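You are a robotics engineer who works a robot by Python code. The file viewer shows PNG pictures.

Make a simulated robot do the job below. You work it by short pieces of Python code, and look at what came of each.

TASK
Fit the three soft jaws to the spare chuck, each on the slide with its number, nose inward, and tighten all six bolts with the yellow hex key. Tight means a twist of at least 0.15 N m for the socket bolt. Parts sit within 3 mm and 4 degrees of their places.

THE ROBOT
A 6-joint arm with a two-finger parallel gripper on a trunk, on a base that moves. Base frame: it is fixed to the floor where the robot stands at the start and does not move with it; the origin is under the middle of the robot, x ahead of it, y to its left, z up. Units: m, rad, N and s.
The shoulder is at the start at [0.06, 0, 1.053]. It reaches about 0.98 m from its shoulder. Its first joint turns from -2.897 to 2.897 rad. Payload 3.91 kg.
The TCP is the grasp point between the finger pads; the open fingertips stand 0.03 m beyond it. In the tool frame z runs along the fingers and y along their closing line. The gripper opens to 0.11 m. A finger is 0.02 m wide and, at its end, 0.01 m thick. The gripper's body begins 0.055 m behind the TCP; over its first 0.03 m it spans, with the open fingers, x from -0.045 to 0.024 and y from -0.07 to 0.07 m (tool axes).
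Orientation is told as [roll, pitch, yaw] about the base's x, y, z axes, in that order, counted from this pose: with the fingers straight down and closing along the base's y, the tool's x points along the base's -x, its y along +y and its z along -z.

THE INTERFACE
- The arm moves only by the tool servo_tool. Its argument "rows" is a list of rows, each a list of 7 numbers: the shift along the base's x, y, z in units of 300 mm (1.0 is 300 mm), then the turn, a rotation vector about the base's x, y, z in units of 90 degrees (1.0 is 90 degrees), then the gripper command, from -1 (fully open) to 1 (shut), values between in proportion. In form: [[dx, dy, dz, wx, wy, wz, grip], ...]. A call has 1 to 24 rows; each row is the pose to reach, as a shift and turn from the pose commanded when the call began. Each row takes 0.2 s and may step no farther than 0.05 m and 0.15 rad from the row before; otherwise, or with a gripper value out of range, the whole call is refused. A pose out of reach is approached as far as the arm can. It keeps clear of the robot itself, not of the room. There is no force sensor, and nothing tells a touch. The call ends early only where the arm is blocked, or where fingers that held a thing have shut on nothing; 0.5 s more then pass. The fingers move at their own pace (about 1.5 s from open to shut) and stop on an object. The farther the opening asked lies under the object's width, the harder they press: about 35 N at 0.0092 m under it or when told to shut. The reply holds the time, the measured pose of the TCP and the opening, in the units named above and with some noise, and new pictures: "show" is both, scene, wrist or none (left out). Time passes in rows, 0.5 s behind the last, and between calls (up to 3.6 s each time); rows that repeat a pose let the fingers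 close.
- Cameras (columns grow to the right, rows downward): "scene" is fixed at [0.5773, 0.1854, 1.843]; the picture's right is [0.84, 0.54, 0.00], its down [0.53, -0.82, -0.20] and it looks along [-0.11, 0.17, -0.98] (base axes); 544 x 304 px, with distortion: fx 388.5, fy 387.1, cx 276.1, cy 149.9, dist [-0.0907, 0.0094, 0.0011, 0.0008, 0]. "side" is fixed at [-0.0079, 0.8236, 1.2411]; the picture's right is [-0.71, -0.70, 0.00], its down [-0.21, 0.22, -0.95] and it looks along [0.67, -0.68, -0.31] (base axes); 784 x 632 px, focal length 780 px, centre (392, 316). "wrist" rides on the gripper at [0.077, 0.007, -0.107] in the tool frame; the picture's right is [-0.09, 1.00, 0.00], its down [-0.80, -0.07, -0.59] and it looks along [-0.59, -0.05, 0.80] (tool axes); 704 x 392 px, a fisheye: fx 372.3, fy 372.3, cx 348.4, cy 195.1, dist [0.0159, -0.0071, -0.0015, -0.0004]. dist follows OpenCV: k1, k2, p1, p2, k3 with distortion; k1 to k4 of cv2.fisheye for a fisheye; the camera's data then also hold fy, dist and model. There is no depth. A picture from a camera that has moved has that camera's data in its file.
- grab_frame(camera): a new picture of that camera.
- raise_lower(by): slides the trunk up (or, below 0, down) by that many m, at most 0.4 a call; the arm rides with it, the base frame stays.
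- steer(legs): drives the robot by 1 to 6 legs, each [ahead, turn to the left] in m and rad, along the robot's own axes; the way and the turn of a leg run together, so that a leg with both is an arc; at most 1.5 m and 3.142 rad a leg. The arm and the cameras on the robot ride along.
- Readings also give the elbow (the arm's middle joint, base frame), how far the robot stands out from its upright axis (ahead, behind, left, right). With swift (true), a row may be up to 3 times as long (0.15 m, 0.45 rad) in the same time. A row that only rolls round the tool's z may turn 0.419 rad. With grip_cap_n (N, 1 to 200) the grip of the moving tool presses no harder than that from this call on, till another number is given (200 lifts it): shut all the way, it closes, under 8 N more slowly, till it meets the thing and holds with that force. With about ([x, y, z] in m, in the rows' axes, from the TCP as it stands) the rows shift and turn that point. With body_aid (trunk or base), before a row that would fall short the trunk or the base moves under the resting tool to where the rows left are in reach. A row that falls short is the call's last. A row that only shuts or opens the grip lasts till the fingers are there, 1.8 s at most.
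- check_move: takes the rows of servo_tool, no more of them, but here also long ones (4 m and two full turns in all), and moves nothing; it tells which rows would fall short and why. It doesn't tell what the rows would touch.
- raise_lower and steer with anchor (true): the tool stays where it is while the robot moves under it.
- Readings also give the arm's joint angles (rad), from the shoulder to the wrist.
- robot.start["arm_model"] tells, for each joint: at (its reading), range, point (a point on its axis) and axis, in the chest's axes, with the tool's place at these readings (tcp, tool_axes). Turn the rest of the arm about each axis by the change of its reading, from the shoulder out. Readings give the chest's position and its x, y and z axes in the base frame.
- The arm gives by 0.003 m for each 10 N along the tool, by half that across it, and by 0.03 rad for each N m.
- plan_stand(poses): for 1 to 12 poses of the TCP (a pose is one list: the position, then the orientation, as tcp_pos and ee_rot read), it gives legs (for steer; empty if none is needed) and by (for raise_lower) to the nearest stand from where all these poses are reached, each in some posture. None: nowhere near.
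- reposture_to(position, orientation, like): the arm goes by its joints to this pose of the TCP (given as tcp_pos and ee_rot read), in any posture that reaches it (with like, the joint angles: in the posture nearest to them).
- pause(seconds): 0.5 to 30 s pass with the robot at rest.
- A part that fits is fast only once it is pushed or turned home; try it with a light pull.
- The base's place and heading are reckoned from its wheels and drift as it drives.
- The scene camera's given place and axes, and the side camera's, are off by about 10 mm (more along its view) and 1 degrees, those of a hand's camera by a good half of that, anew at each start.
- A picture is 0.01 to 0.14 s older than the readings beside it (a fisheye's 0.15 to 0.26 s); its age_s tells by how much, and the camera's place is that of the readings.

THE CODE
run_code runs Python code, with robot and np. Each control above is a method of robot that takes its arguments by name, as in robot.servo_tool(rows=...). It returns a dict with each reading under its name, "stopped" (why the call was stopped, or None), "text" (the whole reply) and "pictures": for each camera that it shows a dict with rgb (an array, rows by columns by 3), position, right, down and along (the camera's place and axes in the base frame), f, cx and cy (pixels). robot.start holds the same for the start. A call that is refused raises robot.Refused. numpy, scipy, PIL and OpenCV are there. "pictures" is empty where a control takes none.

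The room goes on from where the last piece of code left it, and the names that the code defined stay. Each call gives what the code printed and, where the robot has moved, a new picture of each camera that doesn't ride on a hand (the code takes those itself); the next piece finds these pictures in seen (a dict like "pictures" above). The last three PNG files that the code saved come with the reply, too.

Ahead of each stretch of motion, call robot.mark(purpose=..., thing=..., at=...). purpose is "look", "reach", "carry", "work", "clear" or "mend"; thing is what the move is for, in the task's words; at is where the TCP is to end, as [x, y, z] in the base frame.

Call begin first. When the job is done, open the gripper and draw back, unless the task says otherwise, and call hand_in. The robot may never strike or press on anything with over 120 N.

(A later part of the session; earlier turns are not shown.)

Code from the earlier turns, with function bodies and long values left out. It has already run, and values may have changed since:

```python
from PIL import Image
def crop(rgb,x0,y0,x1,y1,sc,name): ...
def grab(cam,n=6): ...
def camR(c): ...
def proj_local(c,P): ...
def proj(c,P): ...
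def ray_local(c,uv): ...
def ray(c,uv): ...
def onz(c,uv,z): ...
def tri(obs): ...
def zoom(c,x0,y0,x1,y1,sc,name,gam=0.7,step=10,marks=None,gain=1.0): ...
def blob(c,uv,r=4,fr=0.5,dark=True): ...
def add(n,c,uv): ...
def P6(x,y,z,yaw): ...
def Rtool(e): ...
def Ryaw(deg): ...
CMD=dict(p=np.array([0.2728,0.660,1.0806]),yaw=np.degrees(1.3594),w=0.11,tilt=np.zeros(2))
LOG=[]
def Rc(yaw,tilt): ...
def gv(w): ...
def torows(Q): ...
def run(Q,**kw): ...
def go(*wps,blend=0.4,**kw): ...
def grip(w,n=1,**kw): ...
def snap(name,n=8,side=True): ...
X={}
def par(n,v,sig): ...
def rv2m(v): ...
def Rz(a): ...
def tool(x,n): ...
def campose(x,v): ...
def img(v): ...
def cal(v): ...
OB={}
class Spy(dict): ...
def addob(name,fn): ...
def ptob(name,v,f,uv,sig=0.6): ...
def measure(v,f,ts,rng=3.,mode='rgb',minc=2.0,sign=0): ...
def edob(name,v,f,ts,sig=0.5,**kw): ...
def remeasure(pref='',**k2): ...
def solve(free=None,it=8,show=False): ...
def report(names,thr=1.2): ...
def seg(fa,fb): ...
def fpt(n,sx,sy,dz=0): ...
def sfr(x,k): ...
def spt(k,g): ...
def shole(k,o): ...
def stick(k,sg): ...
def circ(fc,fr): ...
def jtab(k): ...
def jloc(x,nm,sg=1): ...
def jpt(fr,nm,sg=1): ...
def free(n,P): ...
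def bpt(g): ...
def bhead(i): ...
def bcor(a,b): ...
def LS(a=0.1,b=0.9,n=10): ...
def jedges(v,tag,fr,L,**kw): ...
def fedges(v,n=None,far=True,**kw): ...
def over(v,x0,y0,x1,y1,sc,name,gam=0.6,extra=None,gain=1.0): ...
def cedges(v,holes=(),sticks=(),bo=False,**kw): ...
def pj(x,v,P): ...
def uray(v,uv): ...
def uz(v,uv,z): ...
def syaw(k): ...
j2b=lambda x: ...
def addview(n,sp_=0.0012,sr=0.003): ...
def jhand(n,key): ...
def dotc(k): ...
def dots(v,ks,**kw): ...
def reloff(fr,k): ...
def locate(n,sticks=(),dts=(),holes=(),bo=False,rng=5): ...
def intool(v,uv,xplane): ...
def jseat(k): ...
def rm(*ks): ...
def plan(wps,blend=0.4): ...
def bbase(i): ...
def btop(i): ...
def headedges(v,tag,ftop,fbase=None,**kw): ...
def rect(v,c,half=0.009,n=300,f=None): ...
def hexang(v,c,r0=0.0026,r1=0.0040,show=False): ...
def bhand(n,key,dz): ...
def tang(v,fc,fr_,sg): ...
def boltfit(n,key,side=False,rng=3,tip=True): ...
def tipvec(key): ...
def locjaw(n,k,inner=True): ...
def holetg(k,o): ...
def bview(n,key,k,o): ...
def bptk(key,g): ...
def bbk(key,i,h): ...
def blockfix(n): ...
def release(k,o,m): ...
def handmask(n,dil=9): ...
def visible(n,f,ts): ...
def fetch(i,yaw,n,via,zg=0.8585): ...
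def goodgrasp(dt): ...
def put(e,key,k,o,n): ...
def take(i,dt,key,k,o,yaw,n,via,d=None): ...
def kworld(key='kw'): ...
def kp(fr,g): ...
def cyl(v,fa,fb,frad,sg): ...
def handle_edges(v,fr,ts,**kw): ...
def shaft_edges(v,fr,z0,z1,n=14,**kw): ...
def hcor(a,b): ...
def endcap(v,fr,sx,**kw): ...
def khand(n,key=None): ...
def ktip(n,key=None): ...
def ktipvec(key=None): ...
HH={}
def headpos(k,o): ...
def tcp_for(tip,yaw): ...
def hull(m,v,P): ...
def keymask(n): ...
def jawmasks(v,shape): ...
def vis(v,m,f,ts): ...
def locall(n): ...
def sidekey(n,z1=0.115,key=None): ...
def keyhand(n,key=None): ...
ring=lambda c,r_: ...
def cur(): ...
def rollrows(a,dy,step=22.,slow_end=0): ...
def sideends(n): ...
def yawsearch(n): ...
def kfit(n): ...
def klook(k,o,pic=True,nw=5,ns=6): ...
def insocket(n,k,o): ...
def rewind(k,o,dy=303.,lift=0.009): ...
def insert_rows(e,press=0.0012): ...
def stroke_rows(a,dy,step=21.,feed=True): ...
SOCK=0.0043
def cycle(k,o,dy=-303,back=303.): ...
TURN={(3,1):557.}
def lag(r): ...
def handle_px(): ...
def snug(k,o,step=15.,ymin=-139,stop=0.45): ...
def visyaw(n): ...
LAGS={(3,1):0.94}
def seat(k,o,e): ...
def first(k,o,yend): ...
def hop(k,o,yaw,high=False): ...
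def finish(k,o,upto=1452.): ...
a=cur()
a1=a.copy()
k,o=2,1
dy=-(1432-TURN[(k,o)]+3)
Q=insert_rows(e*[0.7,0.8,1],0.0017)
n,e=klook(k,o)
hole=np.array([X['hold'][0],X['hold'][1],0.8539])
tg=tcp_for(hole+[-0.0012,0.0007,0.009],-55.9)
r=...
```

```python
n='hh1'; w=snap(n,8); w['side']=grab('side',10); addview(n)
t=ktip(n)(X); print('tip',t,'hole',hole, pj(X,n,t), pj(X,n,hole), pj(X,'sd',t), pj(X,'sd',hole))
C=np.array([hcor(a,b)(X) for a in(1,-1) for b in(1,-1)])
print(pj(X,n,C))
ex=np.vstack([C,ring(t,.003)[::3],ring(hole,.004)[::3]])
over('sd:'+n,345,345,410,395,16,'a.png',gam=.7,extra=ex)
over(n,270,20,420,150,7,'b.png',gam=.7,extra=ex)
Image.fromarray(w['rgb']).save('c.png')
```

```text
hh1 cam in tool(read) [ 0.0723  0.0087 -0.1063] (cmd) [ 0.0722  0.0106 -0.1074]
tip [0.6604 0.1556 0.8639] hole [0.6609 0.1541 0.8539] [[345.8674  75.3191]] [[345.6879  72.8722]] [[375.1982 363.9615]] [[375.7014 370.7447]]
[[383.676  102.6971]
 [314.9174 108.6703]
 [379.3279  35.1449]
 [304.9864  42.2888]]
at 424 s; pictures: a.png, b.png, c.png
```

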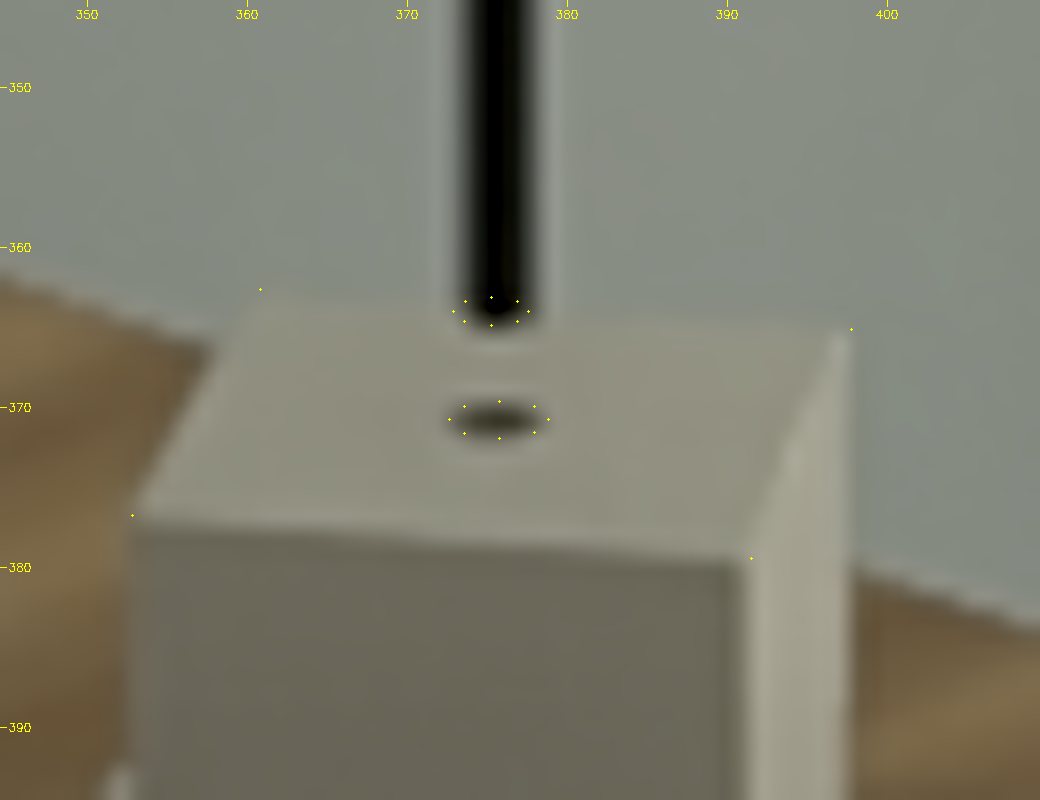

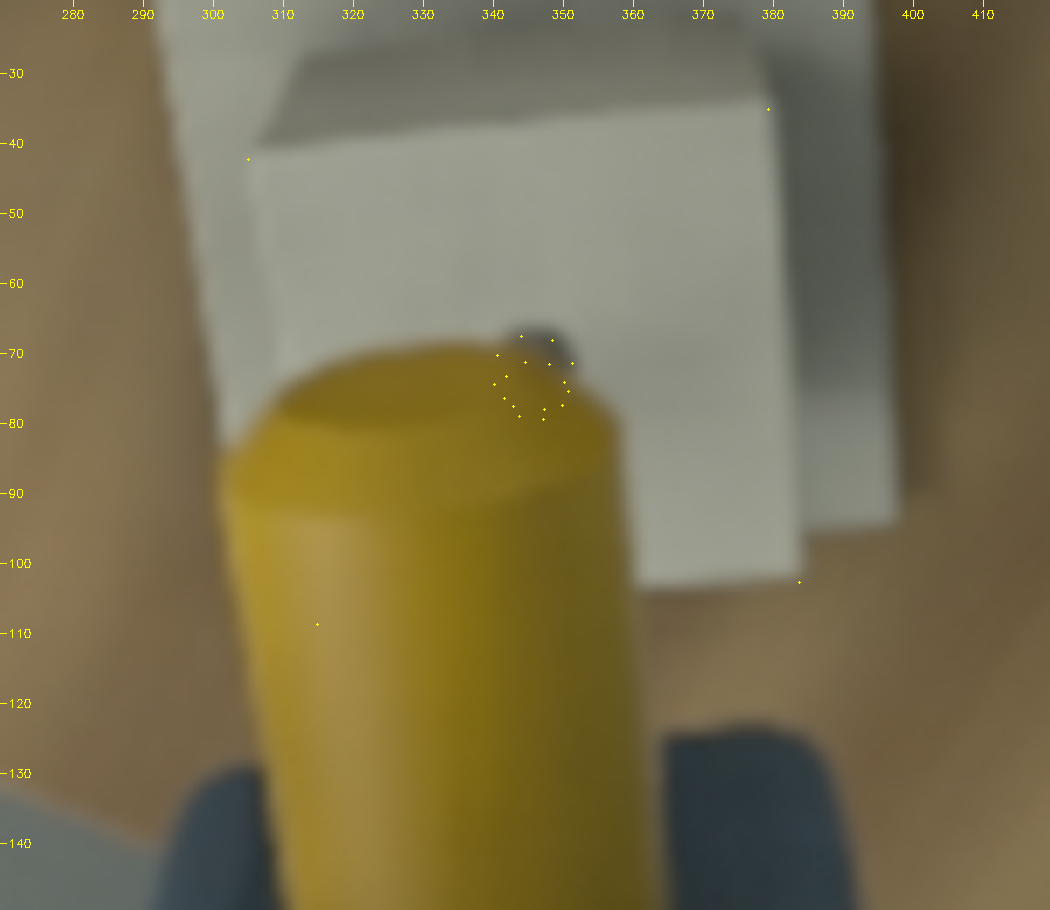

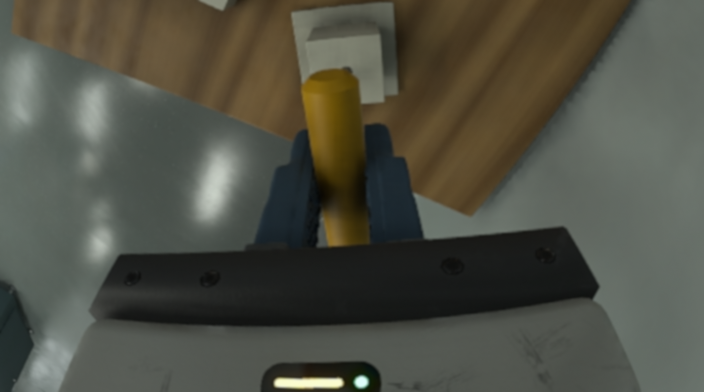

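```python
n='hh1'
sidekey(n,0.118); sideends(n); solve(['tp_'+n],it=4); sidekey(n,0.118)
for it in range(2):
    edob('ho_near',n,seg(hcor(-1,1),hcor(-1,-1)),LS(.1,.9,12),0.4,rng=3)
    edob('ho_r',n,seg(hcor(-1,1),hcor(1,1)),LS(.1,.7,10),0.4,rng=3)
    edob('ho_far',n,seg(hcor(1,1),hcor(1,-1)),LS(.06,.27,8),0.4,rng=3)
    solve(['tp_'+n],it=5)
t=ktip(n)(X); print('hole-tip',((hole-t)*1000).round(2),'tcp-cmd',((tool(X,n)[0]-CMD['p'])*1000).round(2),'lean',khand(n)(X)[1][:,2], X['tp_'+n])
for kk in OB:
    if 'hh1' in kk: 
        rr=OB[kk][0](X); print(kk,np.mean(rr).round(2),np.std(rr).round(2))
ex=np.vstack([C,ring(t,.003)[::3],ring(hole,.004)[::3]])
over('sd:'+n,345,345,410,395,12,'a.png',gam=.7,extra=ex)
over(n,270,20,420,150,6,'b.png',gam=.7,extra=ex);
```

```text
hole-tip [ 0.2  -0.32 -8.79] tcp-cmd [ 1.14 -0.18 -0.21] lean [ 0.0051 -0.0011 -1.    ] [-0.     -0.0011 -0.0012 -0.0002 -0.0028  0.0002]
sd:hh1/kh1 0.45 1.24
sd:hh1/ks1 0.21 0.1
sd:hh1/kh-1 -4.94 1.34
sd:hh1/ks-1 -0.19 0.03
hh1/ho_near 0.09 0.3
hh1/ho_r -0.12 0.28
hh1/ho_far -0.14 0.26
at 424 s; pictures: a.png, b.png
```

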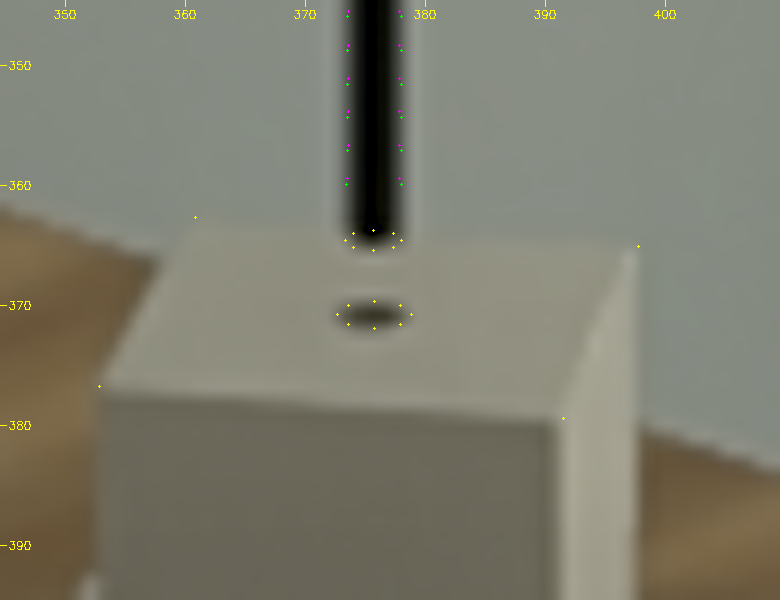

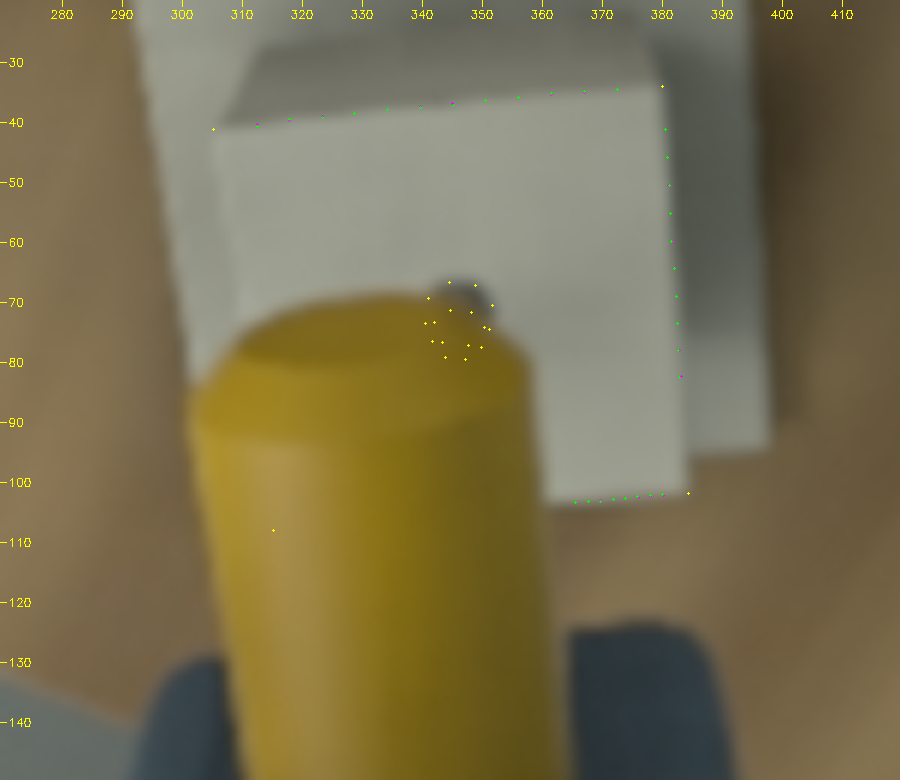

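```python
r=go(dict(d=[0.0002,-0.0003,-0.014],v=0.025))
n='hh2'; w=snap(n,6); w['side']=grab('side',8); addview(n)
def holdfit(n,z1):
    sidekey(n,z1); sideends(n); solve(['tp_'+n],it=4); sidekey(n,z1)
    for it in range(2):
        edob('ho_near',n,seg(hcor(-1,1),hcor(-1,-1)),LS(.1,.9,12),0.4,rng=3)
        edob('ho_r',n,seg(hcor(-1,1),hcor(1,1)),LS(.1,.7,10),0.4,rng=3)
        edob('ho_far',n,seg(hcor(1,1),hcor(1,-1)),LS(.06,.27,8),0.4,rng=3)
        solve(['tp_'+n],it=5)
    t=ktip(n)(X); print('hole-tip',((hole-t)*1000).round(2),'tcp-cmd',((tool(X,n)[0]-CMD['p'])*1000).round(2),'lean',khand(n)(X)[1][:,2])
    ex=np.vstack([C,ring(t,.003)[::3],ring(hole,.004)[::3]])
    over('sd:'+n,335,245,415,425,5,'a.png',gam=.7,extra=ex)
    over(n,270,20,420,150,6,'b.png',gam=.7,extra=ex)
    return hole-t
e=holdfit(n,0.108)
```

```text
t 425.1 n 5 cmd [0.6593 0.1541 0.9757] -55.9 | err mm [ 2.1 -0.   1.2] rp [-0.003  0.002] dyaw -0.08 w 0.0179 q7 0.78
hh2 cam in tool(read) [ 0.0744  0.0074 -0.1055] (cmd) [ 0.073   0.0095 -0.1068]
hole-tip [-0.24  0.1   4.74] tcp-cmd [ 1.45 -0.43  0.26] lean [ 0.0045 -0.     -1.    ]
at 425 s; pictures: scene, side, a.png, b.png
```

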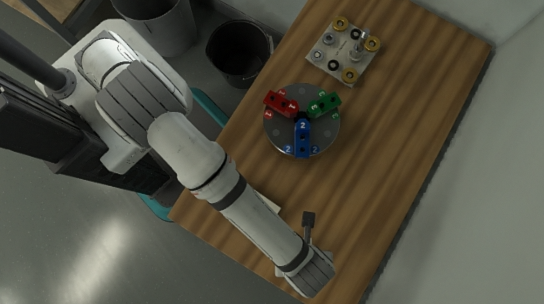

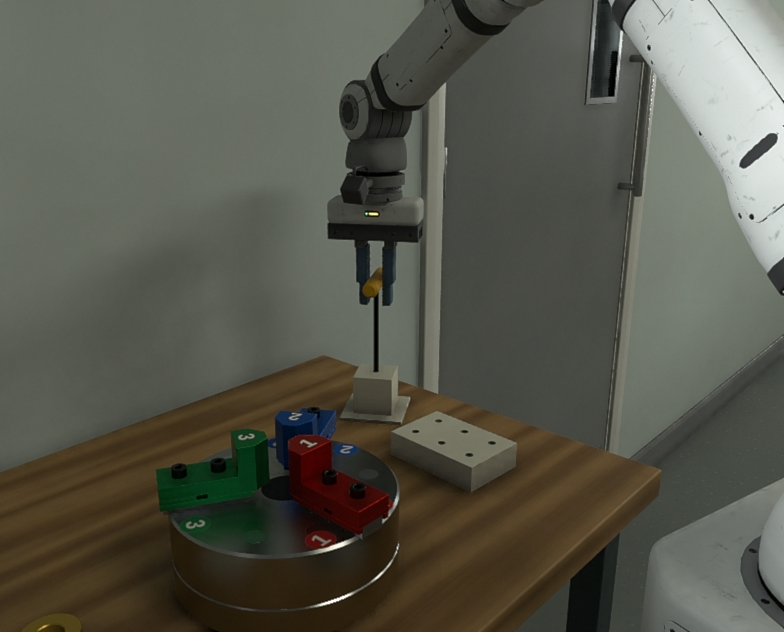

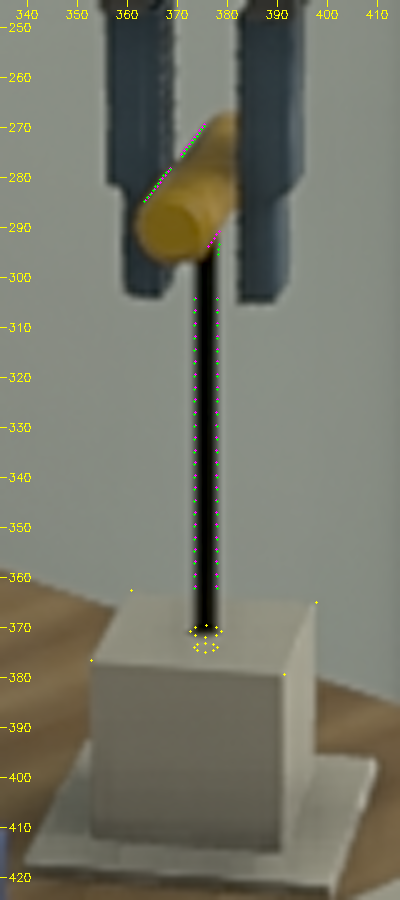

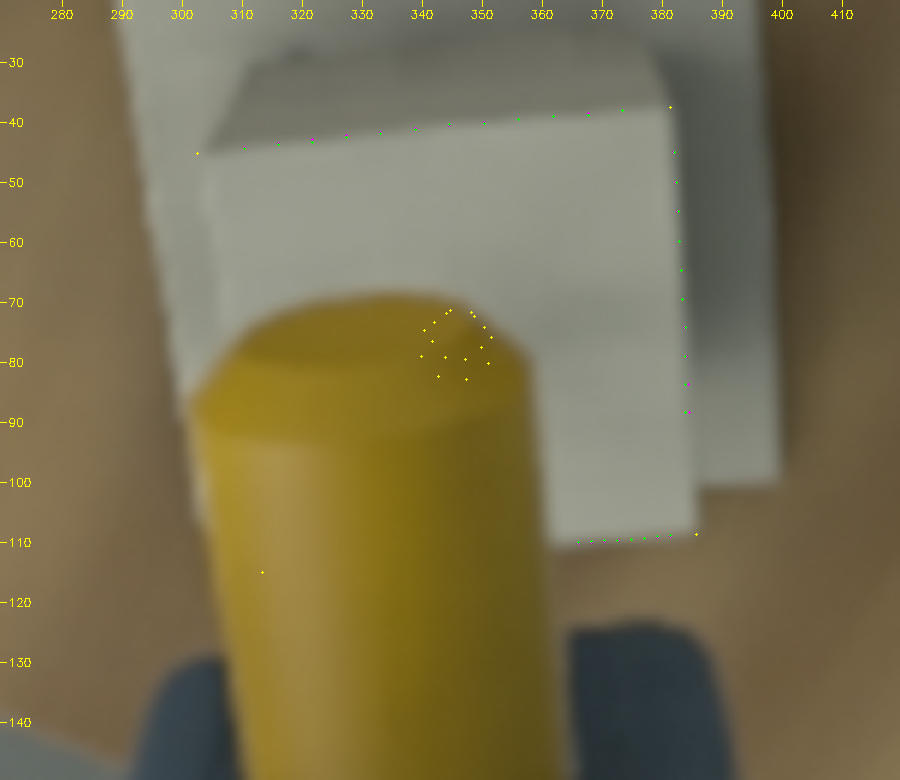

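```python
r=go(dict(p=[0.6592,0.1542,0.9305],v=0.06))
assert not r['stopped'] and r['tcp_pos'][2]<0.935
robot.mark(purpose='clear',thing='yellow hex key',at=[0.63,0.16,1.09])
r=grip(0.046,1)
print(r['grip_width'])
assert r['grip_width']>0.038
r=go(dict(z=1.0,v=0.12),dict(p=[0.63,0.16,1.09],w=0.08,v=0.18))
```

```text
t 426.6 n 6 cmd [0.6592 0.1542 0.9305] -55.9 | err mm [ 2.3 -0.4  0.9] rp [-0.003  0.001] dyaw -0.08 w 0.0179 q7 0.782
t 427.5 n 1 cmd [0.6592 0.1542 0.9305] -55.9 | err mm [ 1.9 -1.1 -0.7] rp [-0.003  0.001] dyaw -0.08 w 0.0458 q7 0.78
0.0458
t 429.5 n 8 cmd [0.63 0.16 1.09] -55.9 | err mm [ 1.7 -1.7  0.9] rp [ 0.003 -0.004] dyaw -0.02 w 0.0795 q7 0.778
at 430 s; pictures: scene, side
```

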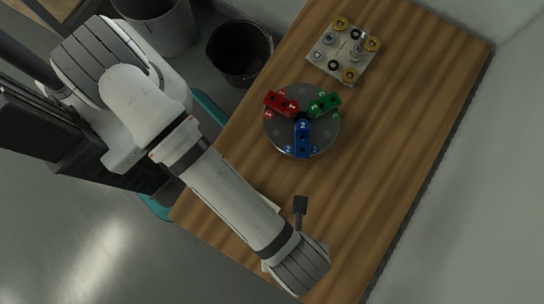

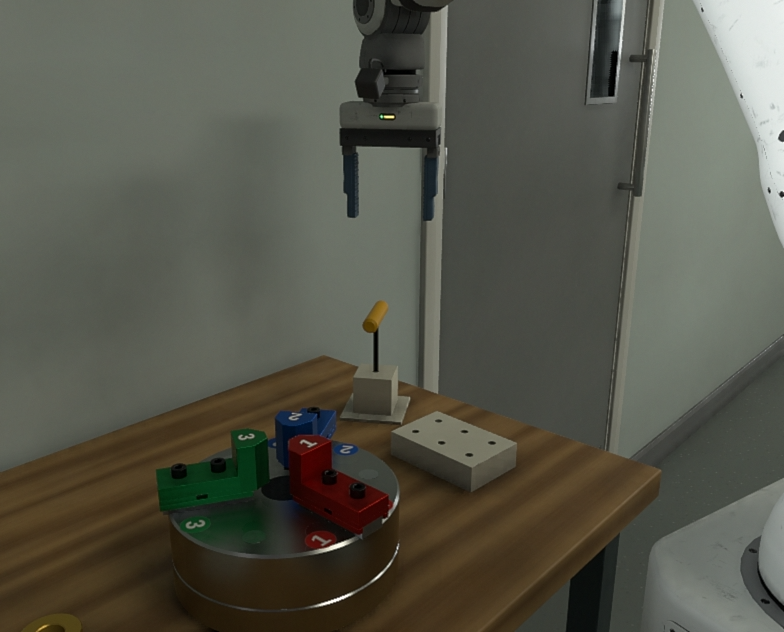

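```python
s=grab('side',12); c=grab('scene',12); w=grab('wrist',6)
zoom(s,140,390,420,570,5,'a.png',gam=.6)
A=zoom(c,250,70,355,170,7,None,gam=.7)
st=robot.start['pictures']
B=np.vstack([st['scene']['rgb'],c['rgb']])
H=max(A.shape[0],B.shape[0]); pad=lambda I:np.pad(I,((0,H-I.shape[0]),(0,0),(0,0)))
Image.fromarray(np.hstack([pad(A),pad(B.astype(np.uint8))])).save('b.png')
if 'side' in st: Image.fromarray(np.hstack([st['side']['rgb'],s['rgb']]).astype(np.uint8)).save('c.png')
else: Image.fromarray(w['rgb']).save('c.png')
```

```text
at 430 s; pictures: a.png, b.png, c.png
```

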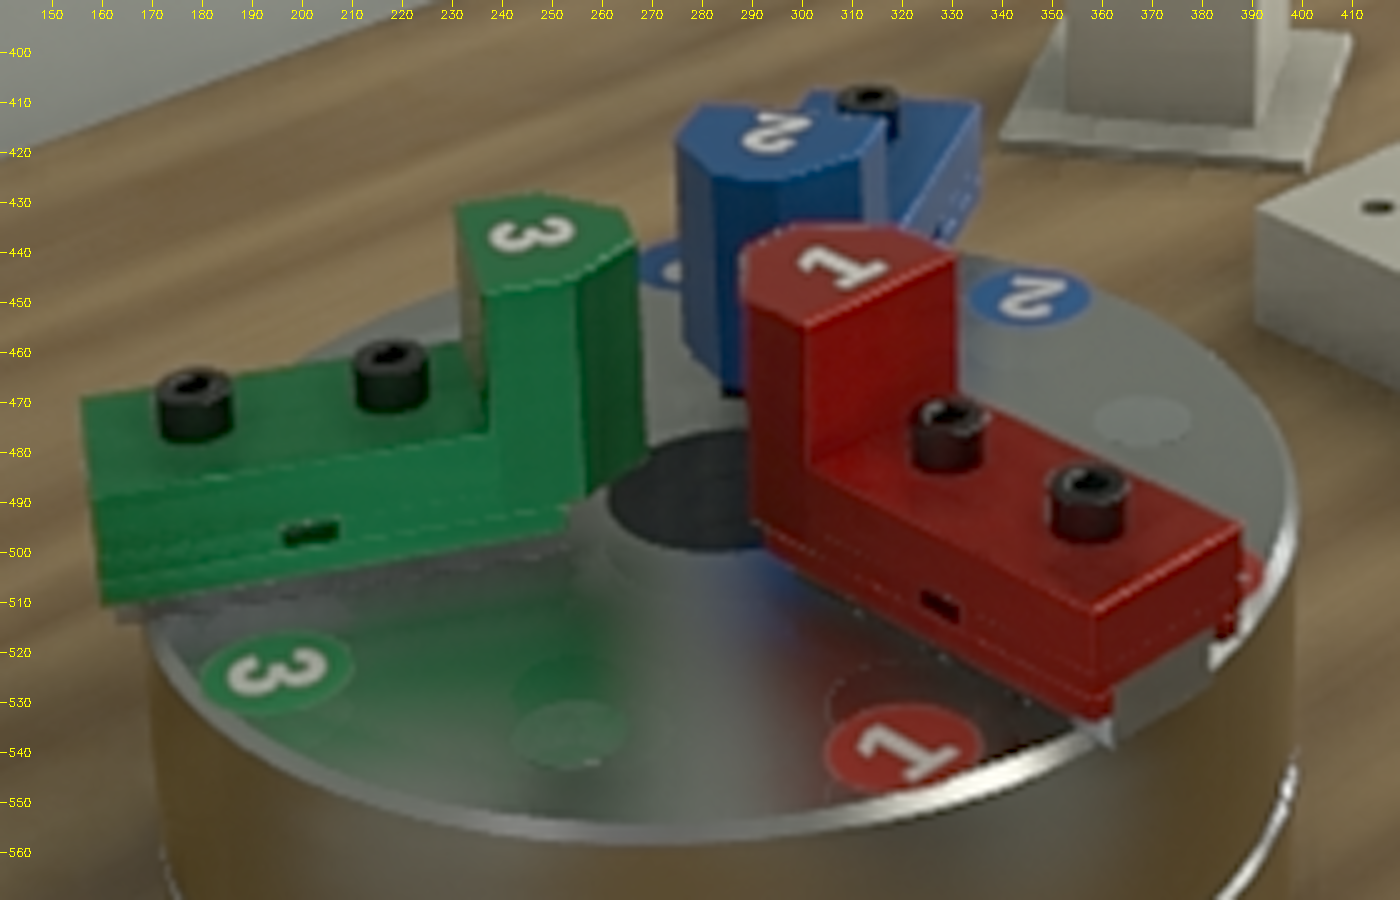

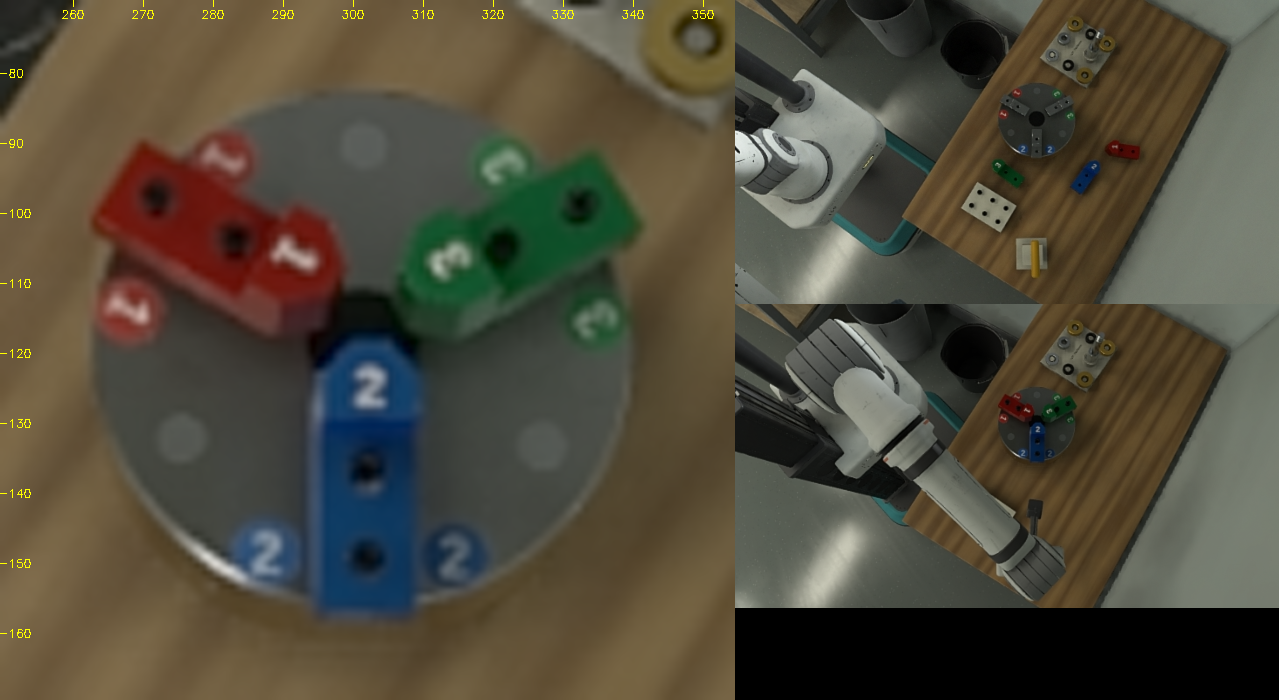

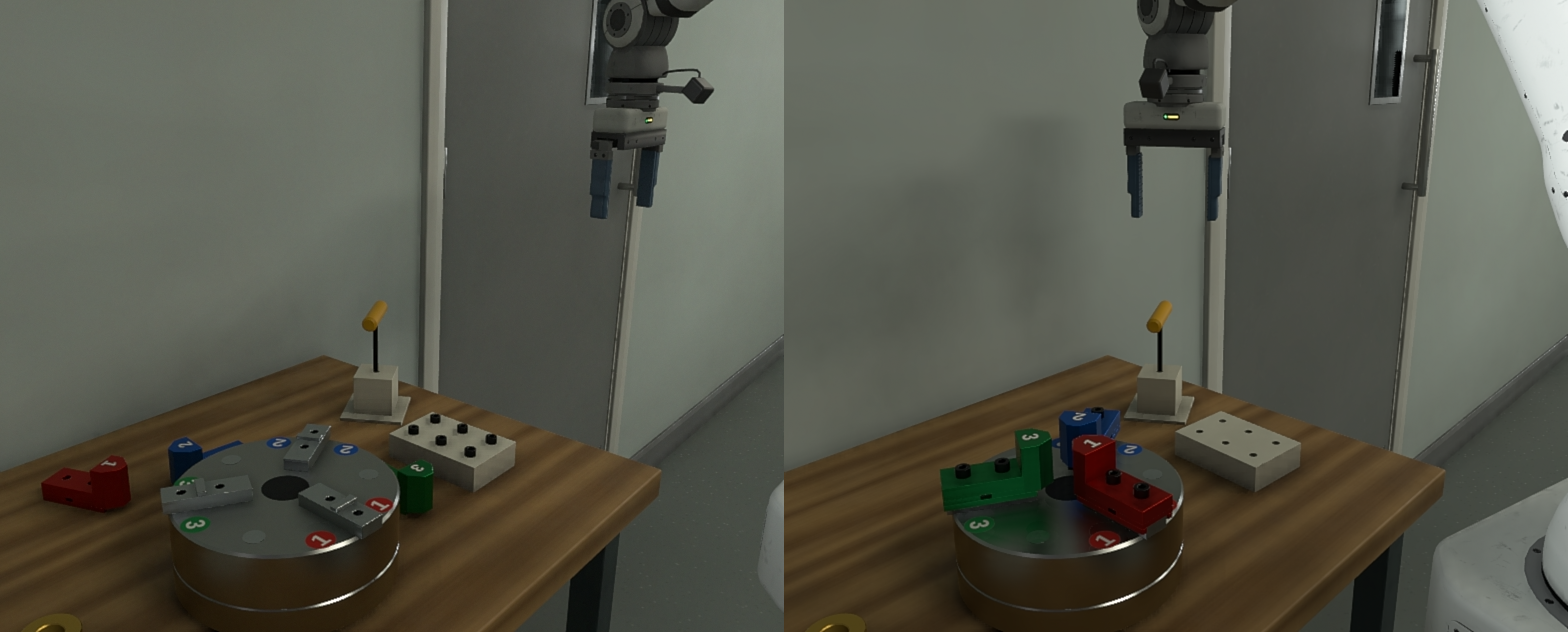

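Request:
hand_in()

```text
Handed in.
```

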